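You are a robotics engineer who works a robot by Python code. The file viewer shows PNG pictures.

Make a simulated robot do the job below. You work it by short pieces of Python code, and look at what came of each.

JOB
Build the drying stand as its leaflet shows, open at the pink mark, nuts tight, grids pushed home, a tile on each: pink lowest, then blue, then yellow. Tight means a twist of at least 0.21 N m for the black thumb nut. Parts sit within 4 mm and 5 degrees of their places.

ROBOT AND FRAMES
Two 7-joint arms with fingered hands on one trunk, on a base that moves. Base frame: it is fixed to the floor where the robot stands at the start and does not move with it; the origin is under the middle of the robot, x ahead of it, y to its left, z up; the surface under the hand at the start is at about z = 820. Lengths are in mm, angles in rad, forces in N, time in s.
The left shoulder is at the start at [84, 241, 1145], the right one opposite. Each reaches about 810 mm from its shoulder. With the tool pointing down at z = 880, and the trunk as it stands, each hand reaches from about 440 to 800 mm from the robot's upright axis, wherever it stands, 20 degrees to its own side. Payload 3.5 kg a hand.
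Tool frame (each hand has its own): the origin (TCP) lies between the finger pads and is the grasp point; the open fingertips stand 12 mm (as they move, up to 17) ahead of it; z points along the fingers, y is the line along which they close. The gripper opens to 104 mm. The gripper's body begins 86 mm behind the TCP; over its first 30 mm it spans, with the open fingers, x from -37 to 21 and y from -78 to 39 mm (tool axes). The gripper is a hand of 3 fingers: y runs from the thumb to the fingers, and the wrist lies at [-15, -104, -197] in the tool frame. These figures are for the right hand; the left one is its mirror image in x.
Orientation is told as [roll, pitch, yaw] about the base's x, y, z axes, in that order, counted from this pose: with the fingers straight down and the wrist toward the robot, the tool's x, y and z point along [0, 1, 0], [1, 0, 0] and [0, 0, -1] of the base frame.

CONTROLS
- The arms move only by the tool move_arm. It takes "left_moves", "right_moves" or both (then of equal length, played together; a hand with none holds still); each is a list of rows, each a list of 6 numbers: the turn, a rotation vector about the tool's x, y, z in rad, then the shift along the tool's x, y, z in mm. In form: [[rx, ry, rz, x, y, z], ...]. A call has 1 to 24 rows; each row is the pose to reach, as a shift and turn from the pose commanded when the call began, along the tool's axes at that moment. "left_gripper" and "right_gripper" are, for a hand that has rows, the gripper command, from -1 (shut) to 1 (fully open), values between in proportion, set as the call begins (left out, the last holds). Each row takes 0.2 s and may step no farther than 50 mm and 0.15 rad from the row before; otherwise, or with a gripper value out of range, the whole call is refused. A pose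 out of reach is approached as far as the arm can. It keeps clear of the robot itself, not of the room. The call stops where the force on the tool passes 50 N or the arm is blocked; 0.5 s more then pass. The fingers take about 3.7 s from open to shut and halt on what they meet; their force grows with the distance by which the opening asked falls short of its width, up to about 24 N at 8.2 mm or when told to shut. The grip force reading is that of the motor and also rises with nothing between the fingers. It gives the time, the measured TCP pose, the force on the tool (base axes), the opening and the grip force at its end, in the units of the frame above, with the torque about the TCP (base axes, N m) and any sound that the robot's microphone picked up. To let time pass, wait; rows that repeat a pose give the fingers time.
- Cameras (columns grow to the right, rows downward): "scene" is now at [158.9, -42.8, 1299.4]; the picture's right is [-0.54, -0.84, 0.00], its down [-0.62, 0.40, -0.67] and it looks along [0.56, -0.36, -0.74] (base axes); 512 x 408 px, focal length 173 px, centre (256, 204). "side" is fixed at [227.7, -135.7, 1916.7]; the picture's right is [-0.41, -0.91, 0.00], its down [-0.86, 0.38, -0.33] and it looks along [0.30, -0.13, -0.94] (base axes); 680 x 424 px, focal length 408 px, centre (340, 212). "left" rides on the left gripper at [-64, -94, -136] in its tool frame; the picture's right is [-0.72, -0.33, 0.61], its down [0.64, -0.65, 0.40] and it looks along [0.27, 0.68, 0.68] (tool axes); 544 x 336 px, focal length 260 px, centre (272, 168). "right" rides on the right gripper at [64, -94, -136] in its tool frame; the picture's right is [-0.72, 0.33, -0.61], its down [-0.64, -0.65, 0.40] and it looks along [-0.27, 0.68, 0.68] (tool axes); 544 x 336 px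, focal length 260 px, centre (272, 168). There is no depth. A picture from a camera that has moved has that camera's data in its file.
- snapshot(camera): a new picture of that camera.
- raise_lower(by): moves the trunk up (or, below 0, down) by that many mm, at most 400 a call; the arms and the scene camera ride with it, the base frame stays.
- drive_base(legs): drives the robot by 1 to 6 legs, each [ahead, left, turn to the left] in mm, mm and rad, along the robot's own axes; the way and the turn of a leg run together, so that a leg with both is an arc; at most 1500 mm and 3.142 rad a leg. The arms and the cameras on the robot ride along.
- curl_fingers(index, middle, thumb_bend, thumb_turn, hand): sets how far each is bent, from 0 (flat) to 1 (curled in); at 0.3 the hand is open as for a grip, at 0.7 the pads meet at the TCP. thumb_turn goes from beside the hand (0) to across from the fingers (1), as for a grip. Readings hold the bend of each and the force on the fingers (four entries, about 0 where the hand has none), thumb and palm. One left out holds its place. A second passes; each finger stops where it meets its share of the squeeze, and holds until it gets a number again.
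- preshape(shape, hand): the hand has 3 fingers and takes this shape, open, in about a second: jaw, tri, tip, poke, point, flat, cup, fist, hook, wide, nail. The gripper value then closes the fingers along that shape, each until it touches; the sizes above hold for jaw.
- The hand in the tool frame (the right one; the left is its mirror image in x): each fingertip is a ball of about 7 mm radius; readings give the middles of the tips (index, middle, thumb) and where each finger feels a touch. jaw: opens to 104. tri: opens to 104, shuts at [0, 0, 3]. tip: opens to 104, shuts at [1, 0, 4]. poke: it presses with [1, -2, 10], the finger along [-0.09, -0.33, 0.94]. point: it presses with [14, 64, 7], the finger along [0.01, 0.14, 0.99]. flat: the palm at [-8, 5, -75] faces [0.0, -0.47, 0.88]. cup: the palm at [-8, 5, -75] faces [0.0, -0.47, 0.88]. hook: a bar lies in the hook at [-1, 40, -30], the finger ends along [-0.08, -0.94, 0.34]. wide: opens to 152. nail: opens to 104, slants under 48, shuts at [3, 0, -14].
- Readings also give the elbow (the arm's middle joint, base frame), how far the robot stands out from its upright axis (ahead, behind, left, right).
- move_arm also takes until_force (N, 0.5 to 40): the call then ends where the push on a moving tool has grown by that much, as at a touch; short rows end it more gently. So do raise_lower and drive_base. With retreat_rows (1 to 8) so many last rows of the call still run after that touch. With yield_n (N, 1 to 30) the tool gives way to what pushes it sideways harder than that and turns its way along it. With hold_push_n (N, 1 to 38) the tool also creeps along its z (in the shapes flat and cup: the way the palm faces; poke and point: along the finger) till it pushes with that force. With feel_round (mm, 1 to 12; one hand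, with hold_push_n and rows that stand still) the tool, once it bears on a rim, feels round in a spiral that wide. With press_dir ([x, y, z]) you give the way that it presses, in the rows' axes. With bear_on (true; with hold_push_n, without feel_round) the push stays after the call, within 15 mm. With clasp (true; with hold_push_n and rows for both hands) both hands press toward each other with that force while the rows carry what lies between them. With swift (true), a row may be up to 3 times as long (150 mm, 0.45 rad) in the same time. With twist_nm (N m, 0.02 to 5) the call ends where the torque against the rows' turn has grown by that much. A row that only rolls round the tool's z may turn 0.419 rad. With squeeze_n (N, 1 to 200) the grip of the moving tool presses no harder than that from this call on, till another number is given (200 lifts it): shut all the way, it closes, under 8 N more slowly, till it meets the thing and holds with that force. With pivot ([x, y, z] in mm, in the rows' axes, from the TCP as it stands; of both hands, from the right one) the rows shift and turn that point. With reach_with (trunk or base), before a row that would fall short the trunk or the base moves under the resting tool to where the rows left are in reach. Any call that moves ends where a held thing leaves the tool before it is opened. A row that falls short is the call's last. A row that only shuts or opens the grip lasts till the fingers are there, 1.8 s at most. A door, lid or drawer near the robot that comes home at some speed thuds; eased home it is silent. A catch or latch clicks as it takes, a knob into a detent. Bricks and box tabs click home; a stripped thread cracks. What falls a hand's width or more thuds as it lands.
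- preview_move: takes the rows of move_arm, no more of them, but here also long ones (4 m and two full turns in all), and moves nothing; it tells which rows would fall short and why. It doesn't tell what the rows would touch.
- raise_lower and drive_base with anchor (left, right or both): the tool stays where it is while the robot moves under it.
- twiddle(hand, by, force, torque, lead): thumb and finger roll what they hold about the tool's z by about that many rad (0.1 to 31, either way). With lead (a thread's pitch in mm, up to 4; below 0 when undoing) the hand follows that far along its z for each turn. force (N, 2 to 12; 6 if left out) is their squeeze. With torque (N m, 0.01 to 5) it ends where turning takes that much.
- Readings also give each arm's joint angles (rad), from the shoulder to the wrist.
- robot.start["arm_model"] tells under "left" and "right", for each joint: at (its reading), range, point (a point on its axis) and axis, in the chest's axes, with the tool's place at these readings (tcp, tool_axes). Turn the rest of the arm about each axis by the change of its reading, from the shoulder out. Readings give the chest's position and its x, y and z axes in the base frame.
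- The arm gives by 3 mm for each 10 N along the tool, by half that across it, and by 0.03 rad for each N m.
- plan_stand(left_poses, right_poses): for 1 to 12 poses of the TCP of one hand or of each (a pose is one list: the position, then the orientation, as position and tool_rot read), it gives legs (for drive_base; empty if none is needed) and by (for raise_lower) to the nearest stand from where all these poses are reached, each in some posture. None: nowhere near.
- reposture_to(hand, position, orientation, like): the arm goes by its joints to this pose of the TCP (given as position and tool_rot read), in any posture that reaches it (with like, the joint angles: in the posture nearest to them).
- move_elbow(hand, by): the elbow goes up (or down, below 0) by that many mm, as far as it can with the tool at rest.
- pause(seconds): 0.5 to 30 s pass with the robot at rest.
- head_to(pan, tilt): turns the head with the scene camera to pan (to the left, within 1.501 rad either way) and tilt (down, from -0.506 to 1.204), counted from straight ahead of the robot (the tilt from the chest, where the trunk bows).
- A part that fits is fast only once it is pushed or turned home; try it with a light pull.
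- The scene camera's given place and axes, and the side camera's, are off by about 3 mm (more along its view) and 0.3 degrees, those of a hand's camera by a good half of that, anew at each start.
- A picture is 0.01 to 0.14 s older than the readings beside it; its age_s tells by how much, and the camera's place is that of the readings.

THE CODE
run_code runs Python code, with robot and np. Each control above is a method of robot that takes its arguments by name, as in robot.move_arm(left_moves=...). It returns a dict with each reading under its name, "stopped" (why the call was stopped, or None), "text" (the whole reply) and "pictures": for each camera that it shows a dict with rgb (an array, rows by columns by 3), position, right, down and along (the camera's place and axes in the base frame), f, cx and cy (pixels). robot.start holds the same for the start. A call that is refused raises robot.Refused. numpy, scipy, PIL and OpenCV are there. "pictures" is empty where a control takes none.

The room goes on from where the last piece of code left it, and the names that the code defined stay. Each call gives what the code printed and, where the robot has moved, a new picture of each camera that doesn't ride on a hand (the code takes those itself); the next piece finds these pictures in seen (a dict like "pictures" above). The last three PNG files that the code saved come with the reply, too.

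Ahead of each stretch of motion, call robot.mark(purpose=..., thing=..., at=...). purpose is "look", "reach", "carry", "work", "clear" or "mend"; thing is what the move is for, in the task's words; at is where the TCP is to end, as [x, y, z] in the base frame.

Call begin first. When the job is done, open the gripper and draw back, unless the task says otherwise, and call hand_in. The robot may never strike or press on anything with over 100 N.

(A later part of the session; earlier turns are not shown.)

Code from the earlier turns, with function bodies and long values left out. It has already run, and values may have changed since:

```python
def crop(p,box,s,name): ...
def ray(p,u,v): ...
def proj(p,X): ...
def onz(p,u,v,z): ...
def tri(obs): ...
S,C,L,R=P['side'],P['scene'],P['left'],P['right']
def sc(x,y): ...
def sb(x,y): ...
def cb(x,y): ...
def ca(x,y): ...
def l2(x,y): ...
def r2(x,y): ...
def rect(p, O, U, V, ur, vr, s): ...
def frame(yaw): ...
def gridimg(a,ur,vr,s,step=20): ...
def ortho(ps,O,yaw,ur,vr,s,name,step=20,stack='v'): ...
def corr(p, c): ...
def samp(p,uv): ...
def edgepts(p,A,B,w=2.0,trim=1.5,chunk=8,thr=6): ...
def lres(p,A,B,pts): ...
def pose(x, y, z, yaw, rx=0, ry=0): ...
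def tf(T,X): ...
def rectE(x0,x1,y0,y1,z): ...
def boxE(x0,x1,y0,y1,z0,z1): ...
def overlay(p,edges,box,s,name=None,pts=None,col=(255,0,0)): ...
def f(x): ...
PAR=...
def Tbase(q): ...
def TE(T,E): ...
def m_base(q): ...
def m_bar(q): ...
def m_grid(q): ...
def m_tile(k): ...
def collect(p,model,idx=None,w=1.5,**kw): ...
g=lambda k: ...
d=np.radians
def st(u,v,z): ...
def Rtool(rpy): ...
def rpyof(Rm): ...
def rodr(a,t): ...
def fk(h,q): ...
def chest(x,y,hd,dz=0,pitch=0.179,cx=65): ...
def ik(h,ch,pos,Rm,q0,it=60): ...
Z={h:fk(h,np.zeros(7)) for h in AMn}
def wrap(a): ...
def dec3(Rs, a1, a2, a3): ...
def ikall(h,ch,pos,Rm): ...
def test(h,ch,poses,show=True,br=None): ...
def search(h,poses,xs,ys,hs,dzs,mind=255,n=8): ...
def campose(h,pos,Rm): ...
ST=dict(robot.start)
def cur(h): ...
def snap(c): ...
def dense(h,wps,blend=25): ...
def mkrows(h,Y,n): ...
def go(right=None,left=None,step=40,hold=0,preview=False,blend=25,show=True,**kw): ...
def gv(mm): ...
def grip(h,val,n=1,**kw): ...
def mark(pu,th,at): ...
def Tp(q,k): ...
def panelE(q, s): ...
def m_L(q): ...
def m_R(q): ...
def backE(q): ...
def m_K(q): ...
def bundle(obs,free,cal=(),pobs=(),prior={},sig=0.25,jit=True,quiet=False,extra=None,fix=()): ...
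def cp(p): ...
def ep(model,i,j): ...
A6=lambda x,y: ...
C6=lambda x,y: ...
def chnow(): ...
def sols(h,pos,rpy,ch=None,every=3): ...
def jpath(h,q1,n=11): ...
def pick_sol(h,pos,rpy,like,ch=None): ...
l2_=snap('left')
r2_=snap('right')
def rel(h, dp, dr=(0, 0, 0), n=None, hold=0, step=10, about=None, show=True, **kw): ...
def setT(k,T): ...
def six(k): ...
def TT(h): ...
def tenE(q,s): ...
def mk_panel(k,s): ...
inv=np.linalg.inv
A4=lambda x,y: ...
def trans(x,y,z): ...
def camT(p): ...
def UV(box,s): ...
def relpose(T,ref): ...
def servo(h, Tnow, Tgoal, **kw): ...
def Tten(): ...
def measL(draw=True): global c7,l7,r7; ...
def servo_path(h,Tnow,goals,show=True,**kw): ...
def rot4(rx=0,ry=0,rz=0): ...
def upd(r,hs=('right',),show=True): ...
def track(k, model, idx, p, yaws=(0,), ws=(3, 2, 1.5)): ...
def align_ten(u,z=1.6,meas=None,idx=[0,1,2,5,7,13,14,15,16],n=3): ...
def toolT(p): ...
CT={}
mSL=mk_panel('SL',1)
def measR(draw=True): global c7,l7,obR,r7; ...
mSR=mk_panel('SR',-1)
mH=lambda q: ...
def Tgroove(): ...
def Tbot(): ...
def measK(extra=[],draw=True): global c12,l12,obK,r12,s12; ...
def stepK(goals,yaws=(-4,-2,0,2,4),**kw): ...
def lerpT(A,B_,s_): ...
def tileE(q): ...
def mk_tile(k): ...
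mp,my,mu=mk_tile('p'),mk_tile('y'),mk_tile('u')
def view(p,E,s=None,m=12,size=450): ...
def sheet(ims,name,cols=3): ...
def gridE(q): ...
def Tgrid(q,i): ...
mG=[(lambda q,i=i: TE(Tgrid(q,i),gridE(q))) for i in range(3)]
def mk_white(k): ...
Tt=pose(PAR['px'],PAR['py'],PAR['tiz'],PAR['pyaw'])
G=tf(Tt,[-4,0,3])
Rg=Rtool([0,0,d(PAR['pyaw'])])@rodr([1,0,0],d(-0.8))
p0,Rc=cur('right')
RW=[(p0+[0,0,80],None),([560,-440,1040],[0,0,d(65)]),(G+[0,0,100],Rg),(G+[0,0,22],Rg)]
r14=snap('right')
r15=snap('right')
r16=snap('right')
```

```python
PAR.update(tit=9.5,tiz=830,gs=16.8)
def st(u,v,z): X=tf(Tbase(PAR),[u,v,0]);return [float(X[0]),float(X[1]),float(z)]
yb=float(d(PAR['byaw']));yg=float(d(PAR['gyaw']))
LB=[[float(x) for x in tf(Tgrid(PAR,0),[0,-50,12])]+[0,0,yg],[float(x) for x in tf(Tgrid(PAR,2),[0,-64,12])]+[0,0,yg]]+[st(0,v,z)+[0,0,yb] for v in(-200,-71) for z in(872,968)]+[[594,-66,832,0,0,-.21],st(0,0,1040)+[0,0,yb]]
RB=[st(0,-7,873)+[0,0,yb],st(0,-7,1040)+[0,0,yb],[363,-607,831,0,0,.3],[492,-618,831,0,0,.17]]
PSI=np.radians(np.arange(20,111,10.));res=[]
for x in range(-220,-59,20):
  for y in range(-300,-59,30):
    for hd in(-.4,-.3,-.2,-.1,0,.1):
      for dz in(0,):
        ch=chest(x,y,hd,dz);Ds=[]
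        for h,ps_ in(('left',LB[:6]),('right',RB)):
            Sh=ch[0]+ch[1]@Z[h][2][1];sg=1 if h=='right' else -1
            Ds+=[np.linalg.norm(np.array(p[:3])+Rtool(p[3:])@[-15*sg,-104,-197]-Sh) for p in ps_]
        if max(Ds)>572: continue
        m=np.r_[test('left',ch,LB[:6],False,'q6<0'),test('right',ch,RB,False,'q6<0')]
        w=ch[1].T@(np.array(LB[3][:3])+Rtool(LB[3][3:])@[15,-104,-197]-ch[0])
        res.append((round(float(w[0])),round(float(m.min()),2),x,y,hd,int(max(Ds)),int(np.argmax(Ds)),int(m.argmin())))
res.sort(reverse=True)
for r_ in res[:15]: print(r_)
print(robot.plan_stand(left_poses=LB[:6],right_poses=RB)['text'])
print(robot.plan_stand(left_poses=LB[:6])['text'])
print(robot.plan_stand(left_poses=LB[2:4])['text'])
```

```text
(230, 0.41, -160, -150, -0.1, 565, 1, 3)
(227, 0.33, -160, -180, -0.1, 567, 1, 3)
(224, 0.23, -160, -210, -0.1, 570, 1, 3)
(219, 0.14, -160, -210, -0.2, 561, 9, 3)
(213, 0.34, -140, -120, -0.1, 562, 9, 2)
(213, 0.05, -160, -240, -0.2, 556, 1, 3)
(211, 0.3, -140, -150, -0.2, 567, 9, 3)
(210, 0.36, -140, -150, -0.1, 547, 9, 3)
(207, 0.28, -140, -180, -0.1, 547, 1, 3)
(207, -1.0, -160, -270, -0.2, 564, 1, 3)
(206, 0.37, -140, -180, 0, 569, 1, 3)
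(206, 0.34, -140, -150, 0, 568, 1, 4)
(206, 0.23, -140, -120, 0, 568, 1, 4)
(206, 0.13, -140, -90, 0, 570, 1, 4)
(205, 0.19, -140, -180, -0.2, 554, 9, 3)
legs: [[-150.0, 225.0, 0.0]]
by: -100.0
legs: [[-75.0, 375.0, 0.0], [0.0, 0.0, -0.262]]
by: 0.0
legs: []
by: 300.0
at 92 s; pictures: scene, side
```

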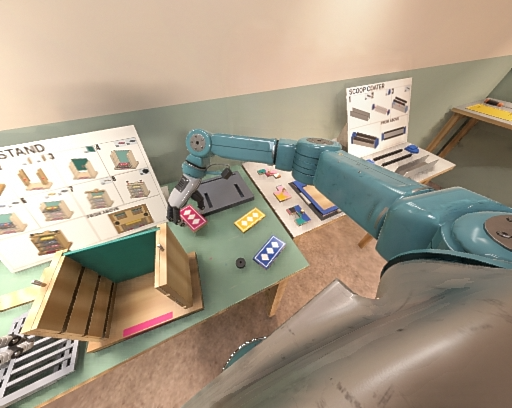

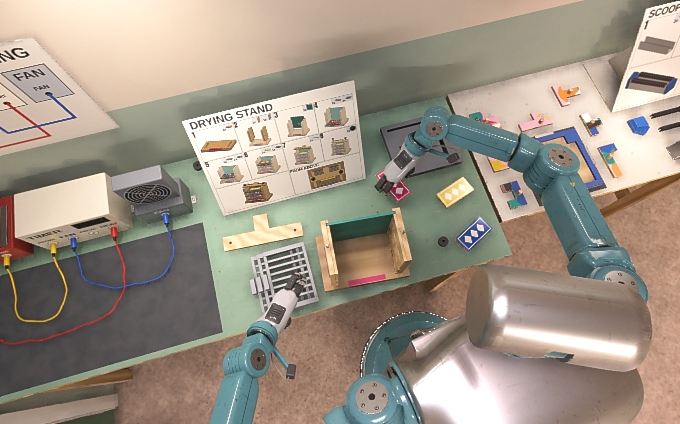

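```python
PSI=np.radians(np.arange(4,149,4.))
chB=chest(-150,-150,-0.1,0)
def campose(h,pos,Rm,p):
    T=np.eye(4);T[:3,3]=pos;T[:3,:3]=Rm;T=T@CT[h];q=dict(p);q['position']=T[:3,3];q['right'],q['down'],q['along']=T[:3,:3].T;return q
ims=[]
for pos,rpy in [([330,-500,910],[0,-.2,d(40)]),([320,-490,920],[0,-.2,d(55)]),([310,-480,930],[0,0,d(40)]),([320,-490,940],[0,-.25,d(35)])]:
    test('right',chB,[pos+rpy])
    q=campose('right',pos,Rtool(rpy),r16);print(tf(inv(Tbase(PAR)),q['position']))
    E=mSL(PAR)[:11]+mSR(PAR)[:11]+TE(Tbase(PAR)@trans(0,-128,21),gridE(PAR))
    ims.append(np.array(overlay(q,E,(0,0,544,336),1)))
sheet(ims,'a.png',2)
test('left',chB,LB);test('right',chB,RB)
```

```text
[ 330 -500  910] [  0 -11  40] D=386 | q6<0 psi 4..148 best 40 mg 0.62 q[ 1.3 -1.3 -0.5] | q6>0 psi 4..148 best 116 mg 0.53 q[-0.6  0.3  2.2]
[ 284.15 -170.24  183.11]
[ 320 -490  920] [  0 -11  55] D=407 | q6<0 psi 4..148 best 52 mg 0.72 q[ 1.6 -1.3 -0.7] | q6>0 psi 4..148 best 92 mg 0.72 q[-1.   0.8  2.2]
[ 306.55 -163.04  193.11]
[ 310 -480  930] [ 0  0 40] D=367 | q6<0 psi 12..148 best 52 mg 0.53 q[ 1.3 -1.4 -0.2] | q6>0 psi 12..148 best 124 mg 0.32 q[-0.9  0.4  2.7]
[ 249.2  -179.48  224.62]
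[ 320 -490  940] [  0 -14  35] D=354 | q6<0 psi 4..148 best 100 mg 0.48 q[ 1.8 -0.4 -0.2] | q6>0 psi 4..148 best 116 mg 0.48 q[-0.8  0.2  2.5]
[ 270.05 -190.61  206.99]
[466 -44 849] [  0   0 -98] D=547 | q6<0 psi 4..128 best 88 mg 0.76 q[ 2.1 -1.2 -1.4] | q6>0 psi 4..140 best 96 mg 0.83 q[-0.9  1.2  1.7]
[473   3 839] [  0   0 -98] D=556 | q6<0 psi 4..124 best 88 mg 0.72 q[ 2.1 -1.3 -1.5] | q6>0 psi 4..140 best 100 mg 0.78 q[-0.8  1.2  1.6]
[ 235 -245  872] [  0   0 -14] D=346 | q6<0 psi 4..148 best 108 mg 0.44 q[ 0.8 -1.6  2. ] | q6>0 psi 4..148 best 108 mg 0.44 q[-2.3  1.6 -1.2]
[ 235 -245  968] [  0   0 -14] D=338 | q6<0 psi 80..148 best 112 mg 0.41 q[ 1.1 -1.6  1.9] | q6>0 psi 80..148 best 112 mg 0.41 q[-2.   1.6 -1.2]
[ 360 -275  872] [  0   0 -14] D=445 | q6<0 psi 8..148 best 88 mg 0.47 q[ 0.7 -1.5  1.4] | q6>0 psi 8..148 best 92 mg 0.47 q[-2.4  1.4 -1.7]
[ 360 -275  968] [  0   0 -14] D=440 | q6<0 psi 20..148 best 100 mg 0.47 q[ 1.  -1.5  1.5] | q6>0 psi 48..148 best 100 mg 0.47 q[-2.1  1.5 -1.7]
[594 -66 832] [  0   0 -12] D=560 | q6<0 psi 4..144 best 88 mg 0.67 q[ 1.1 -0.8  0.5] | q6>0 psi 24..144 best 116 mg 0.48 q[-1.6  0.6 -2.5]
[ 429 -292 1040] [  0   0 -14] D=509 | q6<0 psi 28..148 best 104 mg 0.37 q[ 1.2 -1.4  1.2] | q6>0 psi 44..148 best 104 mg 0.37 q[-1.9  1.4 -2. ]
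[ 423 -290  873] [  0   0 -14] D=430 | q6<0 psi 4..148 best 104 mg 0.72 q[ 0.9 -1.3  1.6] | q6>0 psi 4..148 best 108 mg 0.63 q[-2.2  1.2 -1.5]
[ 423 -290 1040] [  0   0 -14] D=434 | q6<0 psi 52..148 best 116 mg 0.70 q[ 1.3 -1.3  1.5] | q6>0 psi 52..148 best 116 mg 0.70 q[-1.8  1.3 -1.7]
[ 363 -607  831] [ 0  0 17] D=454 | q6<0 psi 4..148 best 64 mg 0.96 q[ 1.3 -1.  -0.2] | q6>0 psi 4..148 best 12 mg 0.43 q[-2.4  1.6  2.6]
[ 492 -618  831] [ 0  0 10] D=556 | q6<0 psi 4..136 best 8 mg 0.78 q[ 0.6 -1.2 -0.6] | q6>0 psi 4..136 best 16 mg 0.39 q[-2.5  1.2  2.6]
at 92 s; pictures: a.png
```

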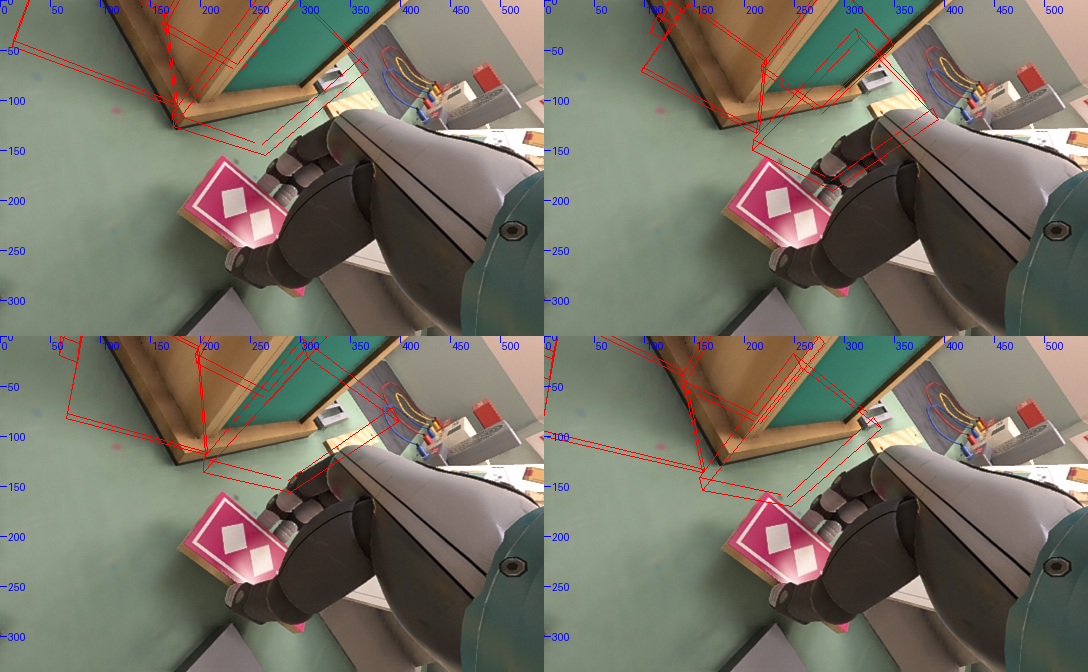

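```python
def Trob(x,y,hd): T=np.eye(4);T[:3,:3]=rodr([0,0,1],hd);T[:2,3]=x,y;return T
def Tpose(pos,rpy): T=np.eye(4);T[:3,3]=pos;T[:3,:3]=Rtool(rpy);return T
def leg_to(x,y,hd):
    M=inv(Trob(*ST['robot x, y, heading']))@Trob(x,y,hd);th=np.arctan2(M[1,0],M[0,0])
    V_=np.eye(2) if abs(th)<1e-6 else np.array([[np.sin(th),-(1-np.cos(th))],[1-np.cos(th),np.sin(th)]])/th
    v=np.linalg.solve(V_,M[:2,3]);return [float(v[0]),float(v[1]),float(th)]
OBSP=Tpose([320,-490,930],[0,-.35,d(55)])
Tg=Trob(*ST['robot x, y, heading'])@inv(Trob(-150,-150,-.1))@OBSP;print(Tg[:3,3],leg_to(-150,-150,-.1))
RW=[([570,-520,900],None),(Tg[:3,3],Tg[:3,:3])]
go(right=RW,preview=True)
mark('carry','pink tile',OBSP[:3,3])
go(right=RW,step=36)
mark('reach','lowest grid',LB[0][:3])
r=upd(robot.drive_base(legs=[leg_to(-150,-150,-.1)]),('left','right'));print(r['robot x, y, heading'],r['chest position'])
r17=snap('right');l17=snap('left')
overlay(cp(r17),mSL(PAR)[:11]+mSR(PAR)[:11],(0,0,544,336),2.5,'a.png');overlay(cp(l17),mG[0](PAR)[:4],(0,0,544,336),2.5,'b.png')
```

```text
[ 532.02 -689.88  930.  ] [-193.85049295926234, 237.43276887950736, -0.09699999999999998]
10 every row is in reach
right fingertips at the last pose, as now bent (base frame): [[542.0, -662.0, 936.0], [556.0, -671.0, 936.0], [519.0, -715.0, 917.0]]
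t 94.3 stopped: None {'right_touch': [[6.8, 24.2, 3.9], [-11.6, 24.8, 4.6], [-0.4, -26.2, 2.1]]}
right [532.8, -689.3, 929.7] [ -0.17 -19.94  60.91] F [0.9, 0.0, 0.0] T [-0.04, -0.01, 0.0] gap 44.6 grip 10.1 ff [5.9, 3.6, 0.0, 0.0, 9.7, 0.0] q [ 1.16  1.34 -1.1   1.78  2.22 -0.79 -1.02]
t 96.6 stopped: None {'right_touch': [[6.1, 23.9, 4.2], [-12.2, 23.7, 3.8], [0.4, -25.8, 2.5]]}
left [231.2, 129.9, 903.2] [  0.17 -14.5  -50.53] F [-0.3, 0.7, 0.2] T [-0.03, 0.02, 0.03] gap 103.7 grip 0.0 ff [0.0, 0.0, 0.0, 0.0, 0.0, 0.1] q [ 1.16  1.93 -1.44  2.39  2.08 -0.33 -0.83]
right [322.3, -491.3, 930.2] [ -0.17 -19.71  55.35] F [0.6, 0.5, 0.2] T [0.0, 0.02, 0.0] gap 44.6 grip 9.8 ff [6.0, 3.7, 0.1, 0.1, 9.8, 0.0] q [ 1.16  1.34 -1.1   1.78  2.22 -0.79 -1.02]
[-147.7, -147.0, -0.1] [-83.8, -156.5, 1149.0]
at 97 s; pictures: scene, side, a.png, b.png
```

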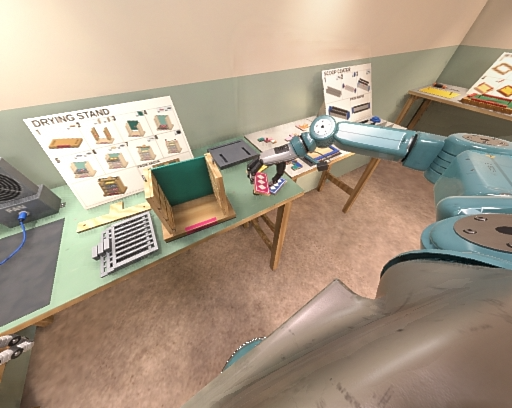

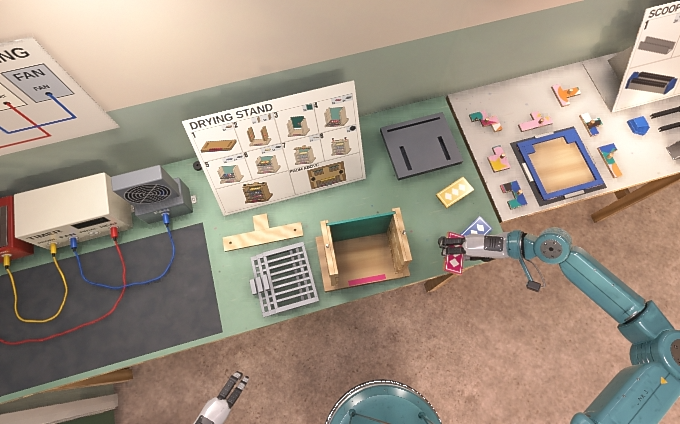

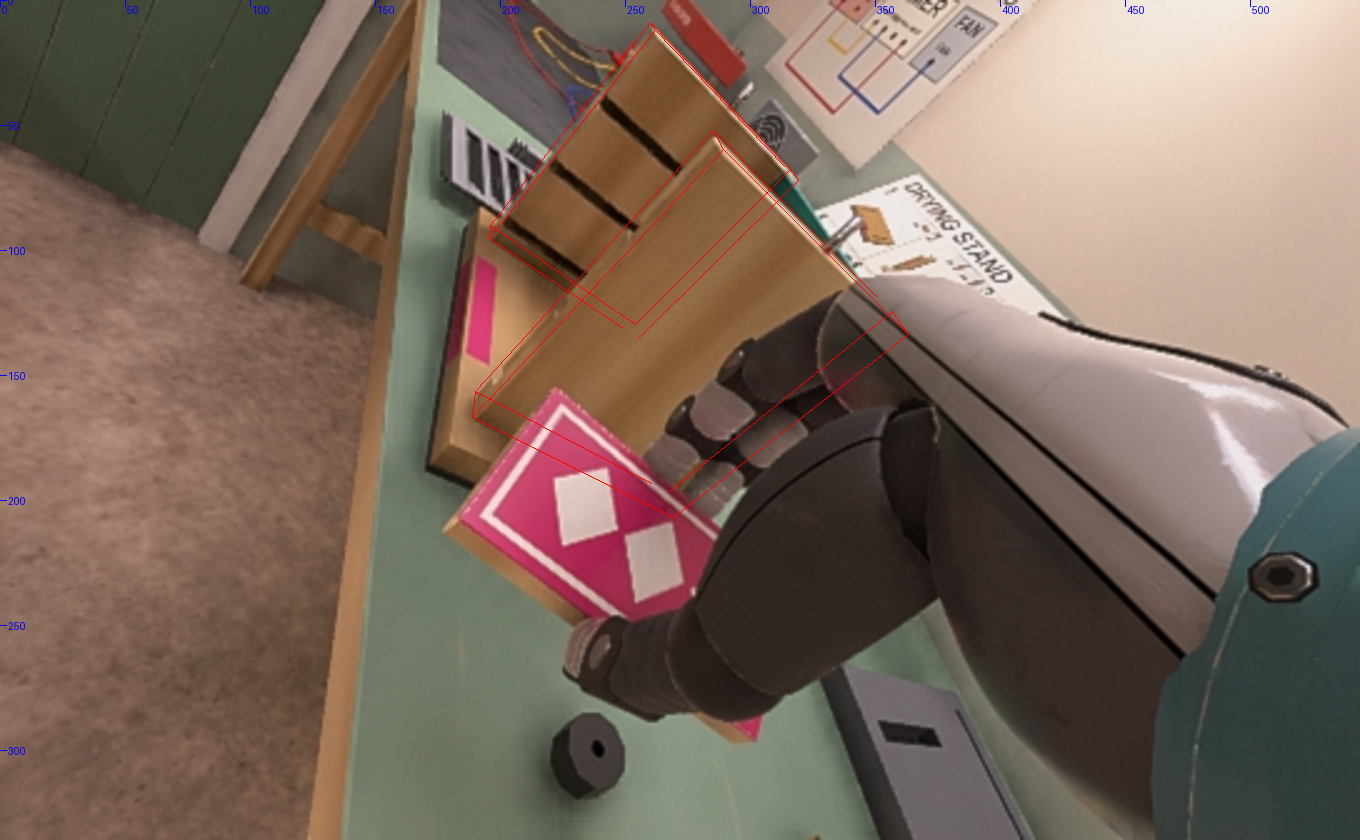

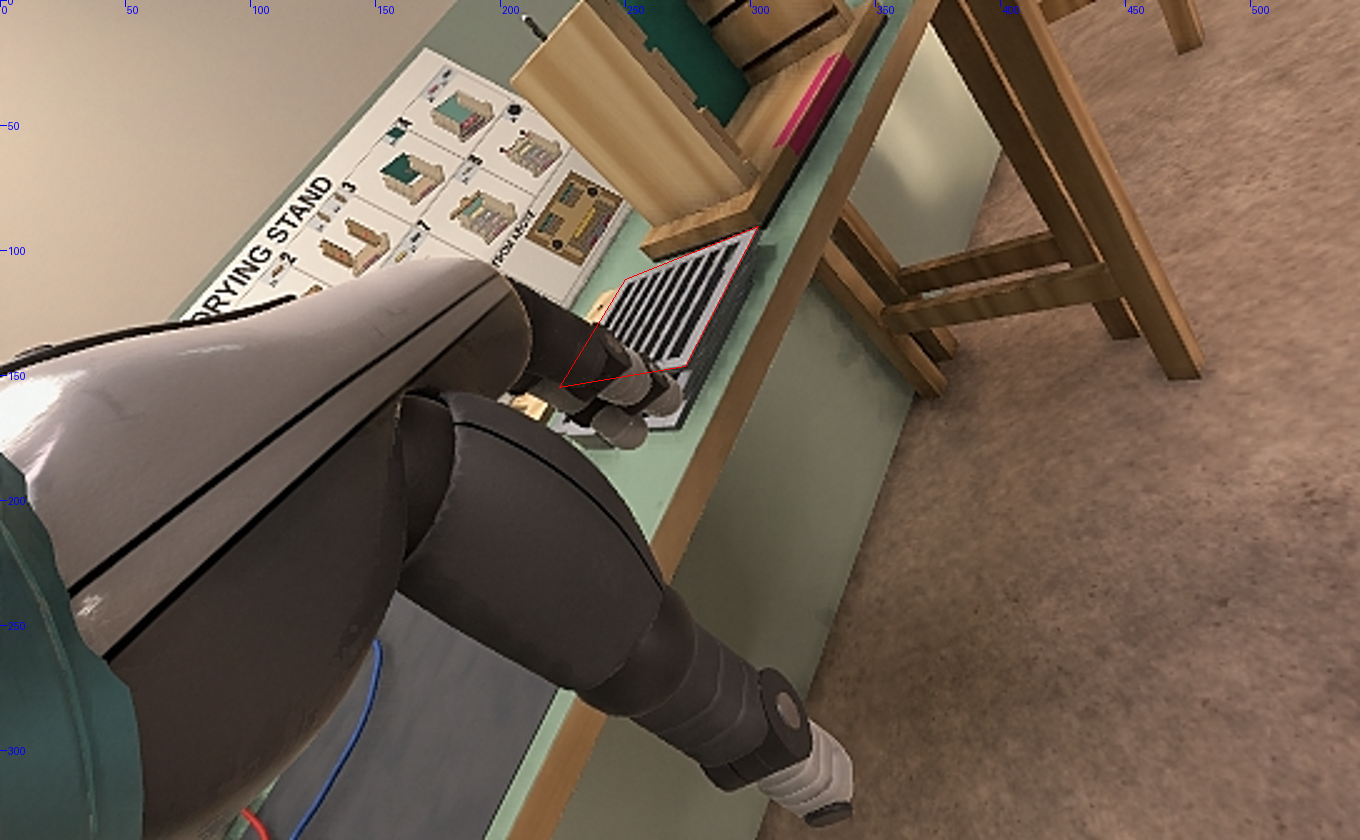

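```python
Tg0=Tgrid(PAR,0)
print('base corners in grid frame',tf(inv(Tg0)@Tbase(PAR),[[-115,-75,0],[-115,75,0]]))
Rg=Rtool([0,0,yg]);P1=tf(Tg0,[2,-56,36])
LW=[(P1+[-30,25,45],Rg),(P1,Rg)]
go(left=LW,preview=True)
go(left=LW+[(P1+[0,0,-25],None),(P1+[-20,10,20],None),([250,-80,900],[0,0,d(-50)]),(st(0,-205,875),[0,0,yb]),(st(0,-70,875),None)],preview=True)
mark('reach','lowest grid',tf(Tg0,[2,-45,13]))
go(left=LW,step=36,left_gripper=gv(34))
l18=snap('left');s18=snap('side');print(ST['left_fingertips'])
E=sum([m(PAR)[:4]+m(PAR)[12:16] for m in mG],[])
overlay(cp(l18),E,(0,0,544,336),2.5,'a.png')
```

```text
base corners in grid frame [[ 64.33  78.94   4.21]
 [-85.03  92.78   4.21]]
11 every row is in reach
left fingertips at the last pose, as now bent (base frame): [[450.0, -94.0, 872.0], [466.0, -97.0, 871.0], [473.0, 21.0, 873.0]]
24 every row is in reach
left fingertips at the last pose, as now bent (base frame): [[416.0, -294.0, 874.0], [421.0, -278.0, 873.0], [303.0, -261.0, 875.0]]
t 99.7 stopped: None {'right_touch': [[5.7, 24.0, 4.3], [-11.9, 23.6, 4.1], [-0.3, -25.6, 2.9]]}
left [464.2, -37.5, 873.5] [ -0.06   0.11 -98.2 ] F [-0.2, 0.8, -0.2] T [-0.04, 0.02, -0.02] gap 33.7 grip 0.0 ff [0.0, 0.0, 0.0, 0.0, 0.1, 0.0] q [ 1.45  0.5  -1.2   0.96  1.84 -1.38 -1.26]
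[[-6.2, 23.9, 3.9], [11.1, 24.5, 4.0], [0.1, -25.4, 3.9]]
at 100 s; pictures: scene, side, a.png
```

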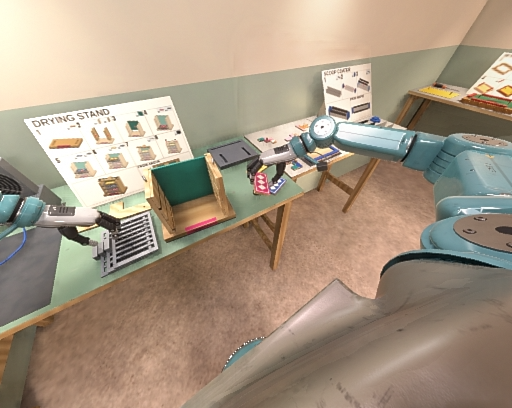

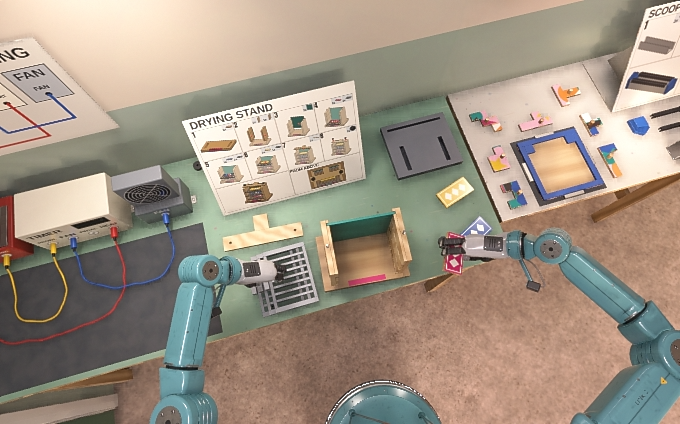

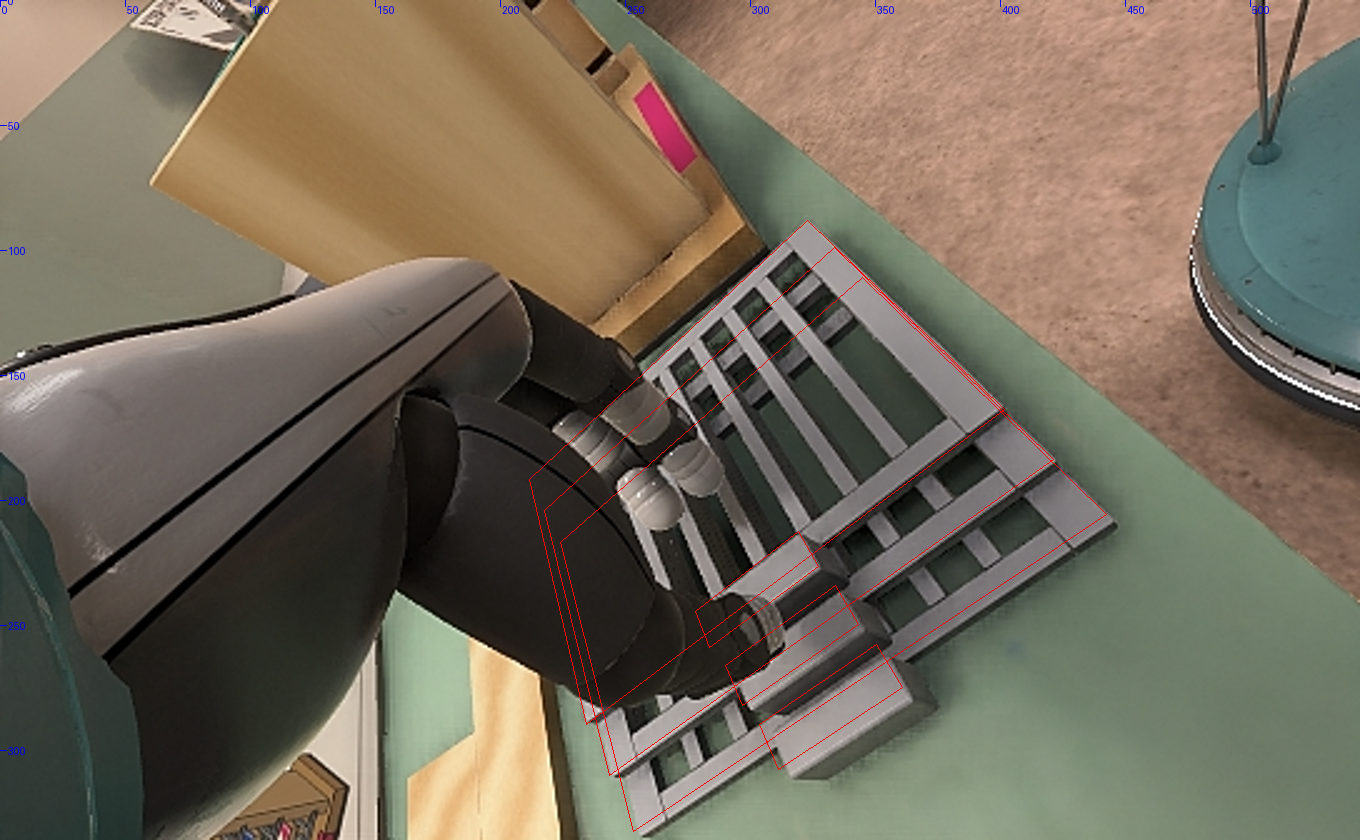

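```python
PAR['gs']=18
for w in(2.5,1.5):
    ob=[collect(l18,mG[0],[0,1,2,12,13,14],w=w),collect(l18,mG[1],[0,12,13,14],w=w),collect(l18,mG[2],[0,4,12,13,14,16],w=w),collect(l18,mSL,[0,6,8],w=2),collect(l18,m_base,[0,3],w=2),
      collect(l2_,mG[0],[1,2,12,13]),collect(l2_,mG[1],[12,13,14,15],w=w),collect(l2_,mG[2],[12,14,15],w=w),collect(l2_,m_base),
      collect(L,mG[0],[2,3,12,14]),collect(L,mG[2],[0,12,14]),collect(L,m_bar),collect(s18,mG[0],[2,3]),collect(r2_,mG[0],[1,2]),collect(r2_,m_base)]
    bundle(ob,['gx','gy','gz','gyaw','gw','gd','gs','gt','hh','ht','hw'],quiet=w>2)
E=sum([m(PAR)[:4]+m(PAR)[12:16] for m in mG],[])
overlay(cp(l18),E,(230,150,450,336),6,'a.png')
print(relpose(toolT(cp(l18)|{'cam':'left'}),Tgrid(PAR,0))[0],tf(inv(Tgrid(PAR,0)),ST['left_position']),l18['J'])
```

```text
gx=458.38±0.13  gy=-93.98±0.13  gz=837.37±0.20  gyaw=-98.25±0.07  gw=165.94±0.26  gd=115.05±0.16  gs=18.00±0.05  gt=5.89±0.10  hh=19.15±0.19  ht=12.61±0.07  hw=39.20±0.27 | med 0.25 max 2.4
[  1.45 -57.48  35.49] [  2.34 -56.73  36.13] [-0.16 -0.16  1.2   0.03  0.04  0.08]
at 100 s; pictures: a.png
```

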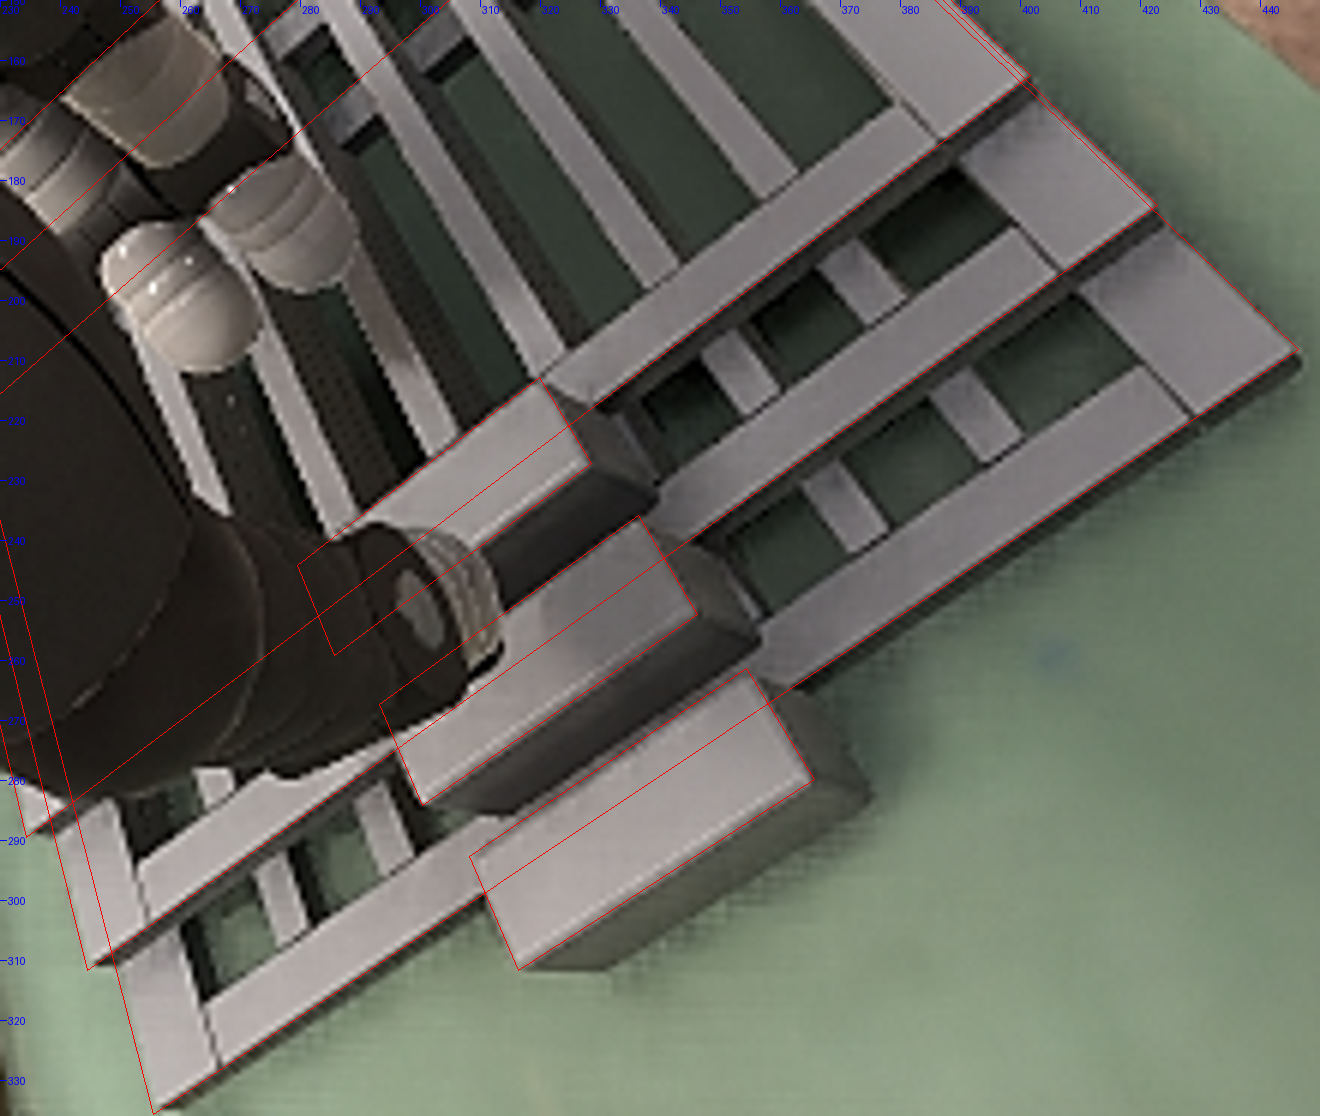

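```python
PAR.update(gt=6,hh=19.5,ht=13,hw=40)
Ug,Vg=frame(d(PAR['gyaw']));Zu=np.array([0,0,1.])
def relrows(h,dps,show=True,**kw):
    p0,Rc=cur(h);return upd(robot.move_arm(**{h+'_moves':[[0,0,0]+[float(x) for x in Rc.T@np.array(dp,float)] for dp in dps]},**kw),(h,),show)
relrows('left',[3.5*Vg*min(1,k/10)-k*Zu for k in(5,10,14,17,19.5,22)],until_force=1.5)
print(tf(inv(Tgrid(PAR,0)),ST['left_position']),ST.get('left_touch'))
l19=snap('left');overlay(cp(l19),E,(230,150,450,336),5,'a.png')
```

```text
t 101.4 stopped: stopped in row 6 (left hand): the force on the tool changed by as much as was asked; the commanded pose now lies on the row's line, as far along as the tool got {'left_touch': [None, None, [-3.9, -27.5, 11.5]], 'right_touch': [[6.1, 23.5, 3.4], [-11.2, 24.2, 4.6], [0.4, -26.2, 2.8]]}
left [463.8, -42.2, 858.8] [  0.     0.11 -98.2 ] F [0.4, -0.1, 1.6] T [0.03, 0.0, -0.02] gap 33.7 grip 0.1 ff [0.0, 0.1, 0.0, 0.1, 0.3, 0.0] q [ 1.42  0.49 -1.2   0.94  1.82 -1.36 -1.28]
[  2.06 -52.02  21.43] [None, None, [-3.9, -27.5, 11.5]]
at 101 s; pictures: scene, side, a.png
```

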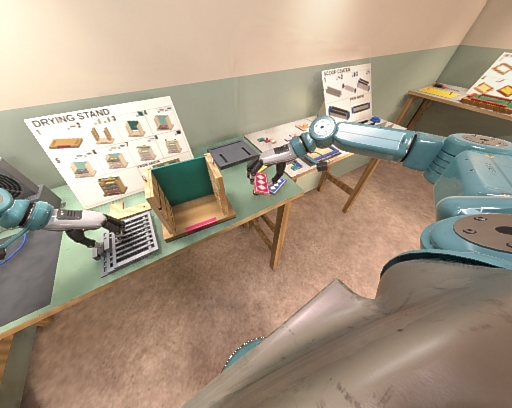

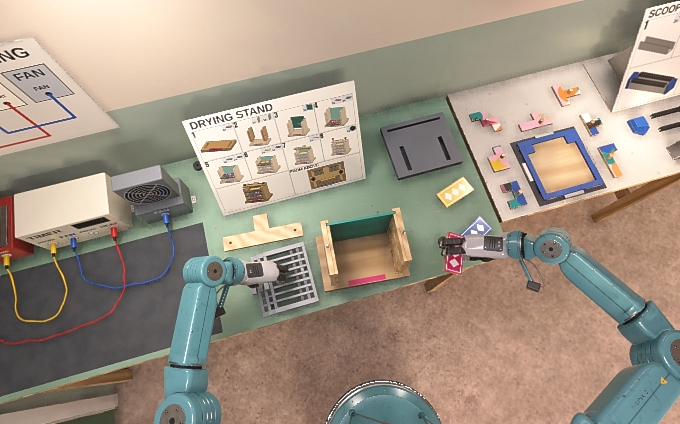

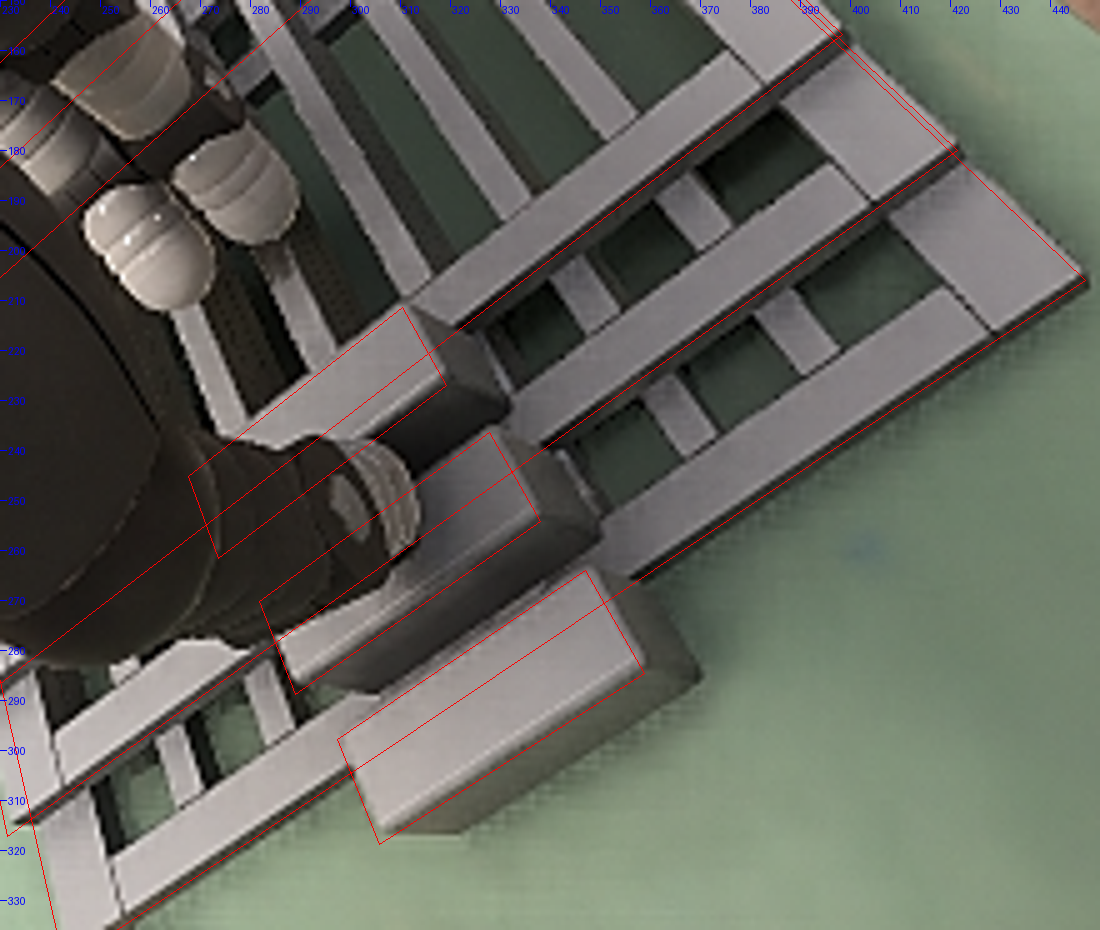

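```python
mark('work','lowest grid',np.array(ST['left_position'])+21*Vg)
relrows('left',[k*Vg+0.9*Zu for k in(1,6,11,16,21)],until_force=5)
print(tf(inv(Tgrid(PAR,0)),ST['left_position']),ST.get('left_touch'))
l19=snap('left');overlay(cp(l19),E,(200,50,470,336),4,'a.png')
```

```text
t 102.8 stopped: None {'right_touch': [[5.2, 23.9, 4.0], [-11.6, 24.2, 3.6], [0.8, -26.0, 3.5]]}
left [459.8, -62.7, 858.6] [  0.     0.11 -98.2 ] F [0.1, -0.5, -0.5] T [0.0, -0.01, -0.03] gap 33.6 grip 0.1 ff [0.0, 0.0, 0.1, 0.0, 0.2, 0.0] q [ 1.42  0.46 -1.2   0.96  1.81 -1.34 -1.24]
[  3.08 -31.16  21.23] [None, None, [-3.9, -27.5, 11.5]]
at 103 s; pictures: scene, side, a.png
```

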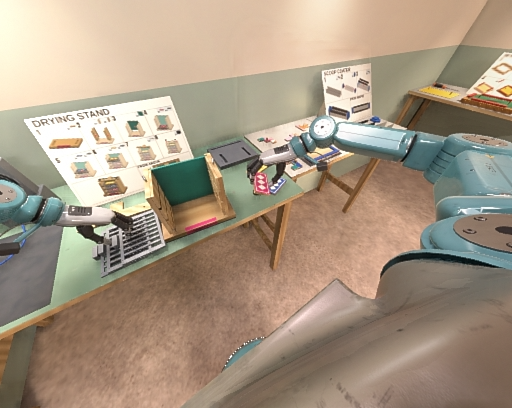

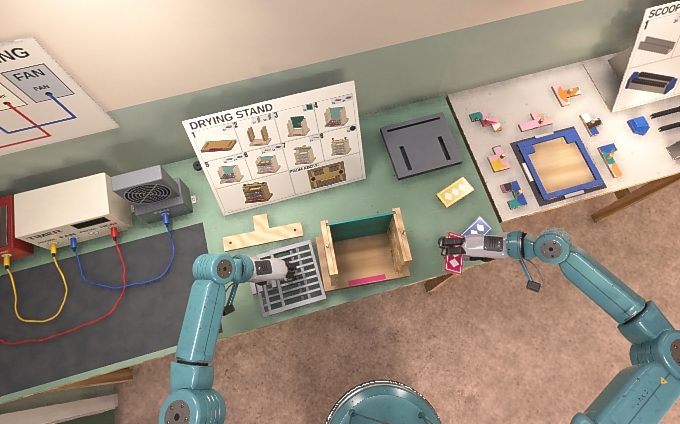

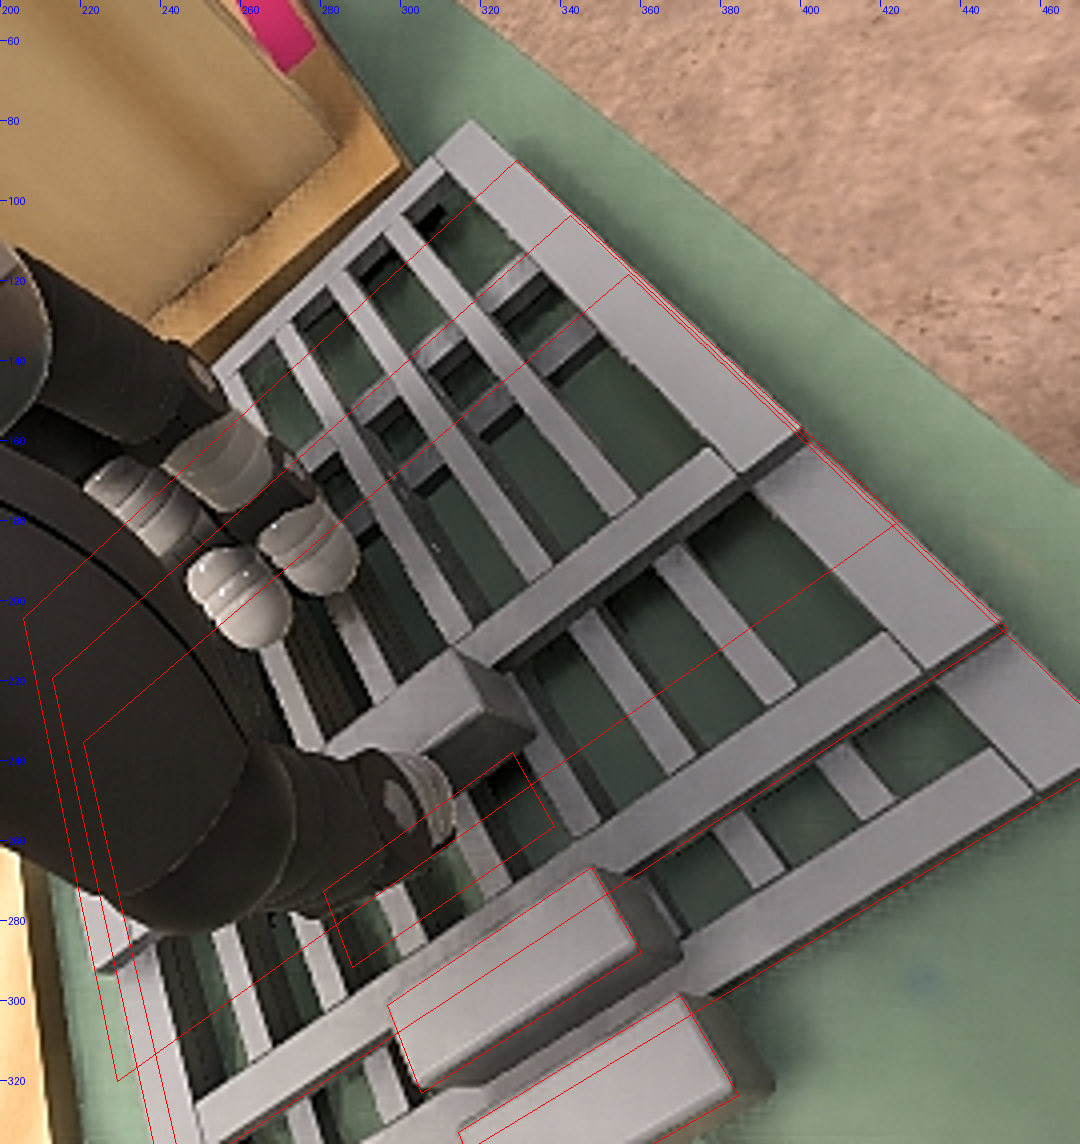

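```python
def upd0(r):
    for k in('left_touch','right_touch'):
        if k not in r: ST.pop(k,None)
mark('reach','lowest grid',np.array(ST['left_position'])-11.5*Vg-8.3*Zu)
r=relrows('left',[y*Vg+z*Zu-1*Ug for y,z in((-3,0),(-7,0),(-10.5,0),(-11.5,-1),(-11.5,-4),(-11.5,-7),(-11.5,-8.3))],until_force=2,left_gripper=gv(19))
print(tf(inv(Tgrid(PAR,0)),ST['left_position']),r.get('left_touch'),ST['left_fingertips'])
l19=snap('left');overlay(cp(l19),[],(200,50,470,336),4,'a.png')
```

```text
t 104.5 stopped: stopped in row 6 (left hand): the force on the tool changed by as much as was asked; the commanded pose now lies on the row's line, as far along as the tool got {'right_touch': [[6.9, 23.9, 4.5], [-11.6, 23.2, 4.0], [0.3, -26.2, 3.3]]}
left [463.4, -51.0, 855.9] [ -0.06   0.11 -98.2 ] F [0.3, -0.2, 0.2] T [0.02, 0.0, 0.03] gap 19.4 grip 0.0 ff [0.0, 0.0, 0.0, 0.1, 0.1, 0.1] q [ 1.41  0.47 -1.19  0.94  1.81 -1.35 -1.27]
[  1.2  -43.25  18.53] None [[-6.5, 17.8, 4.2], [11.0, 17.9, 4.1], [0.2, -18.5, 3.1]]
at 105 s; pictures: scene, side, a.png
```

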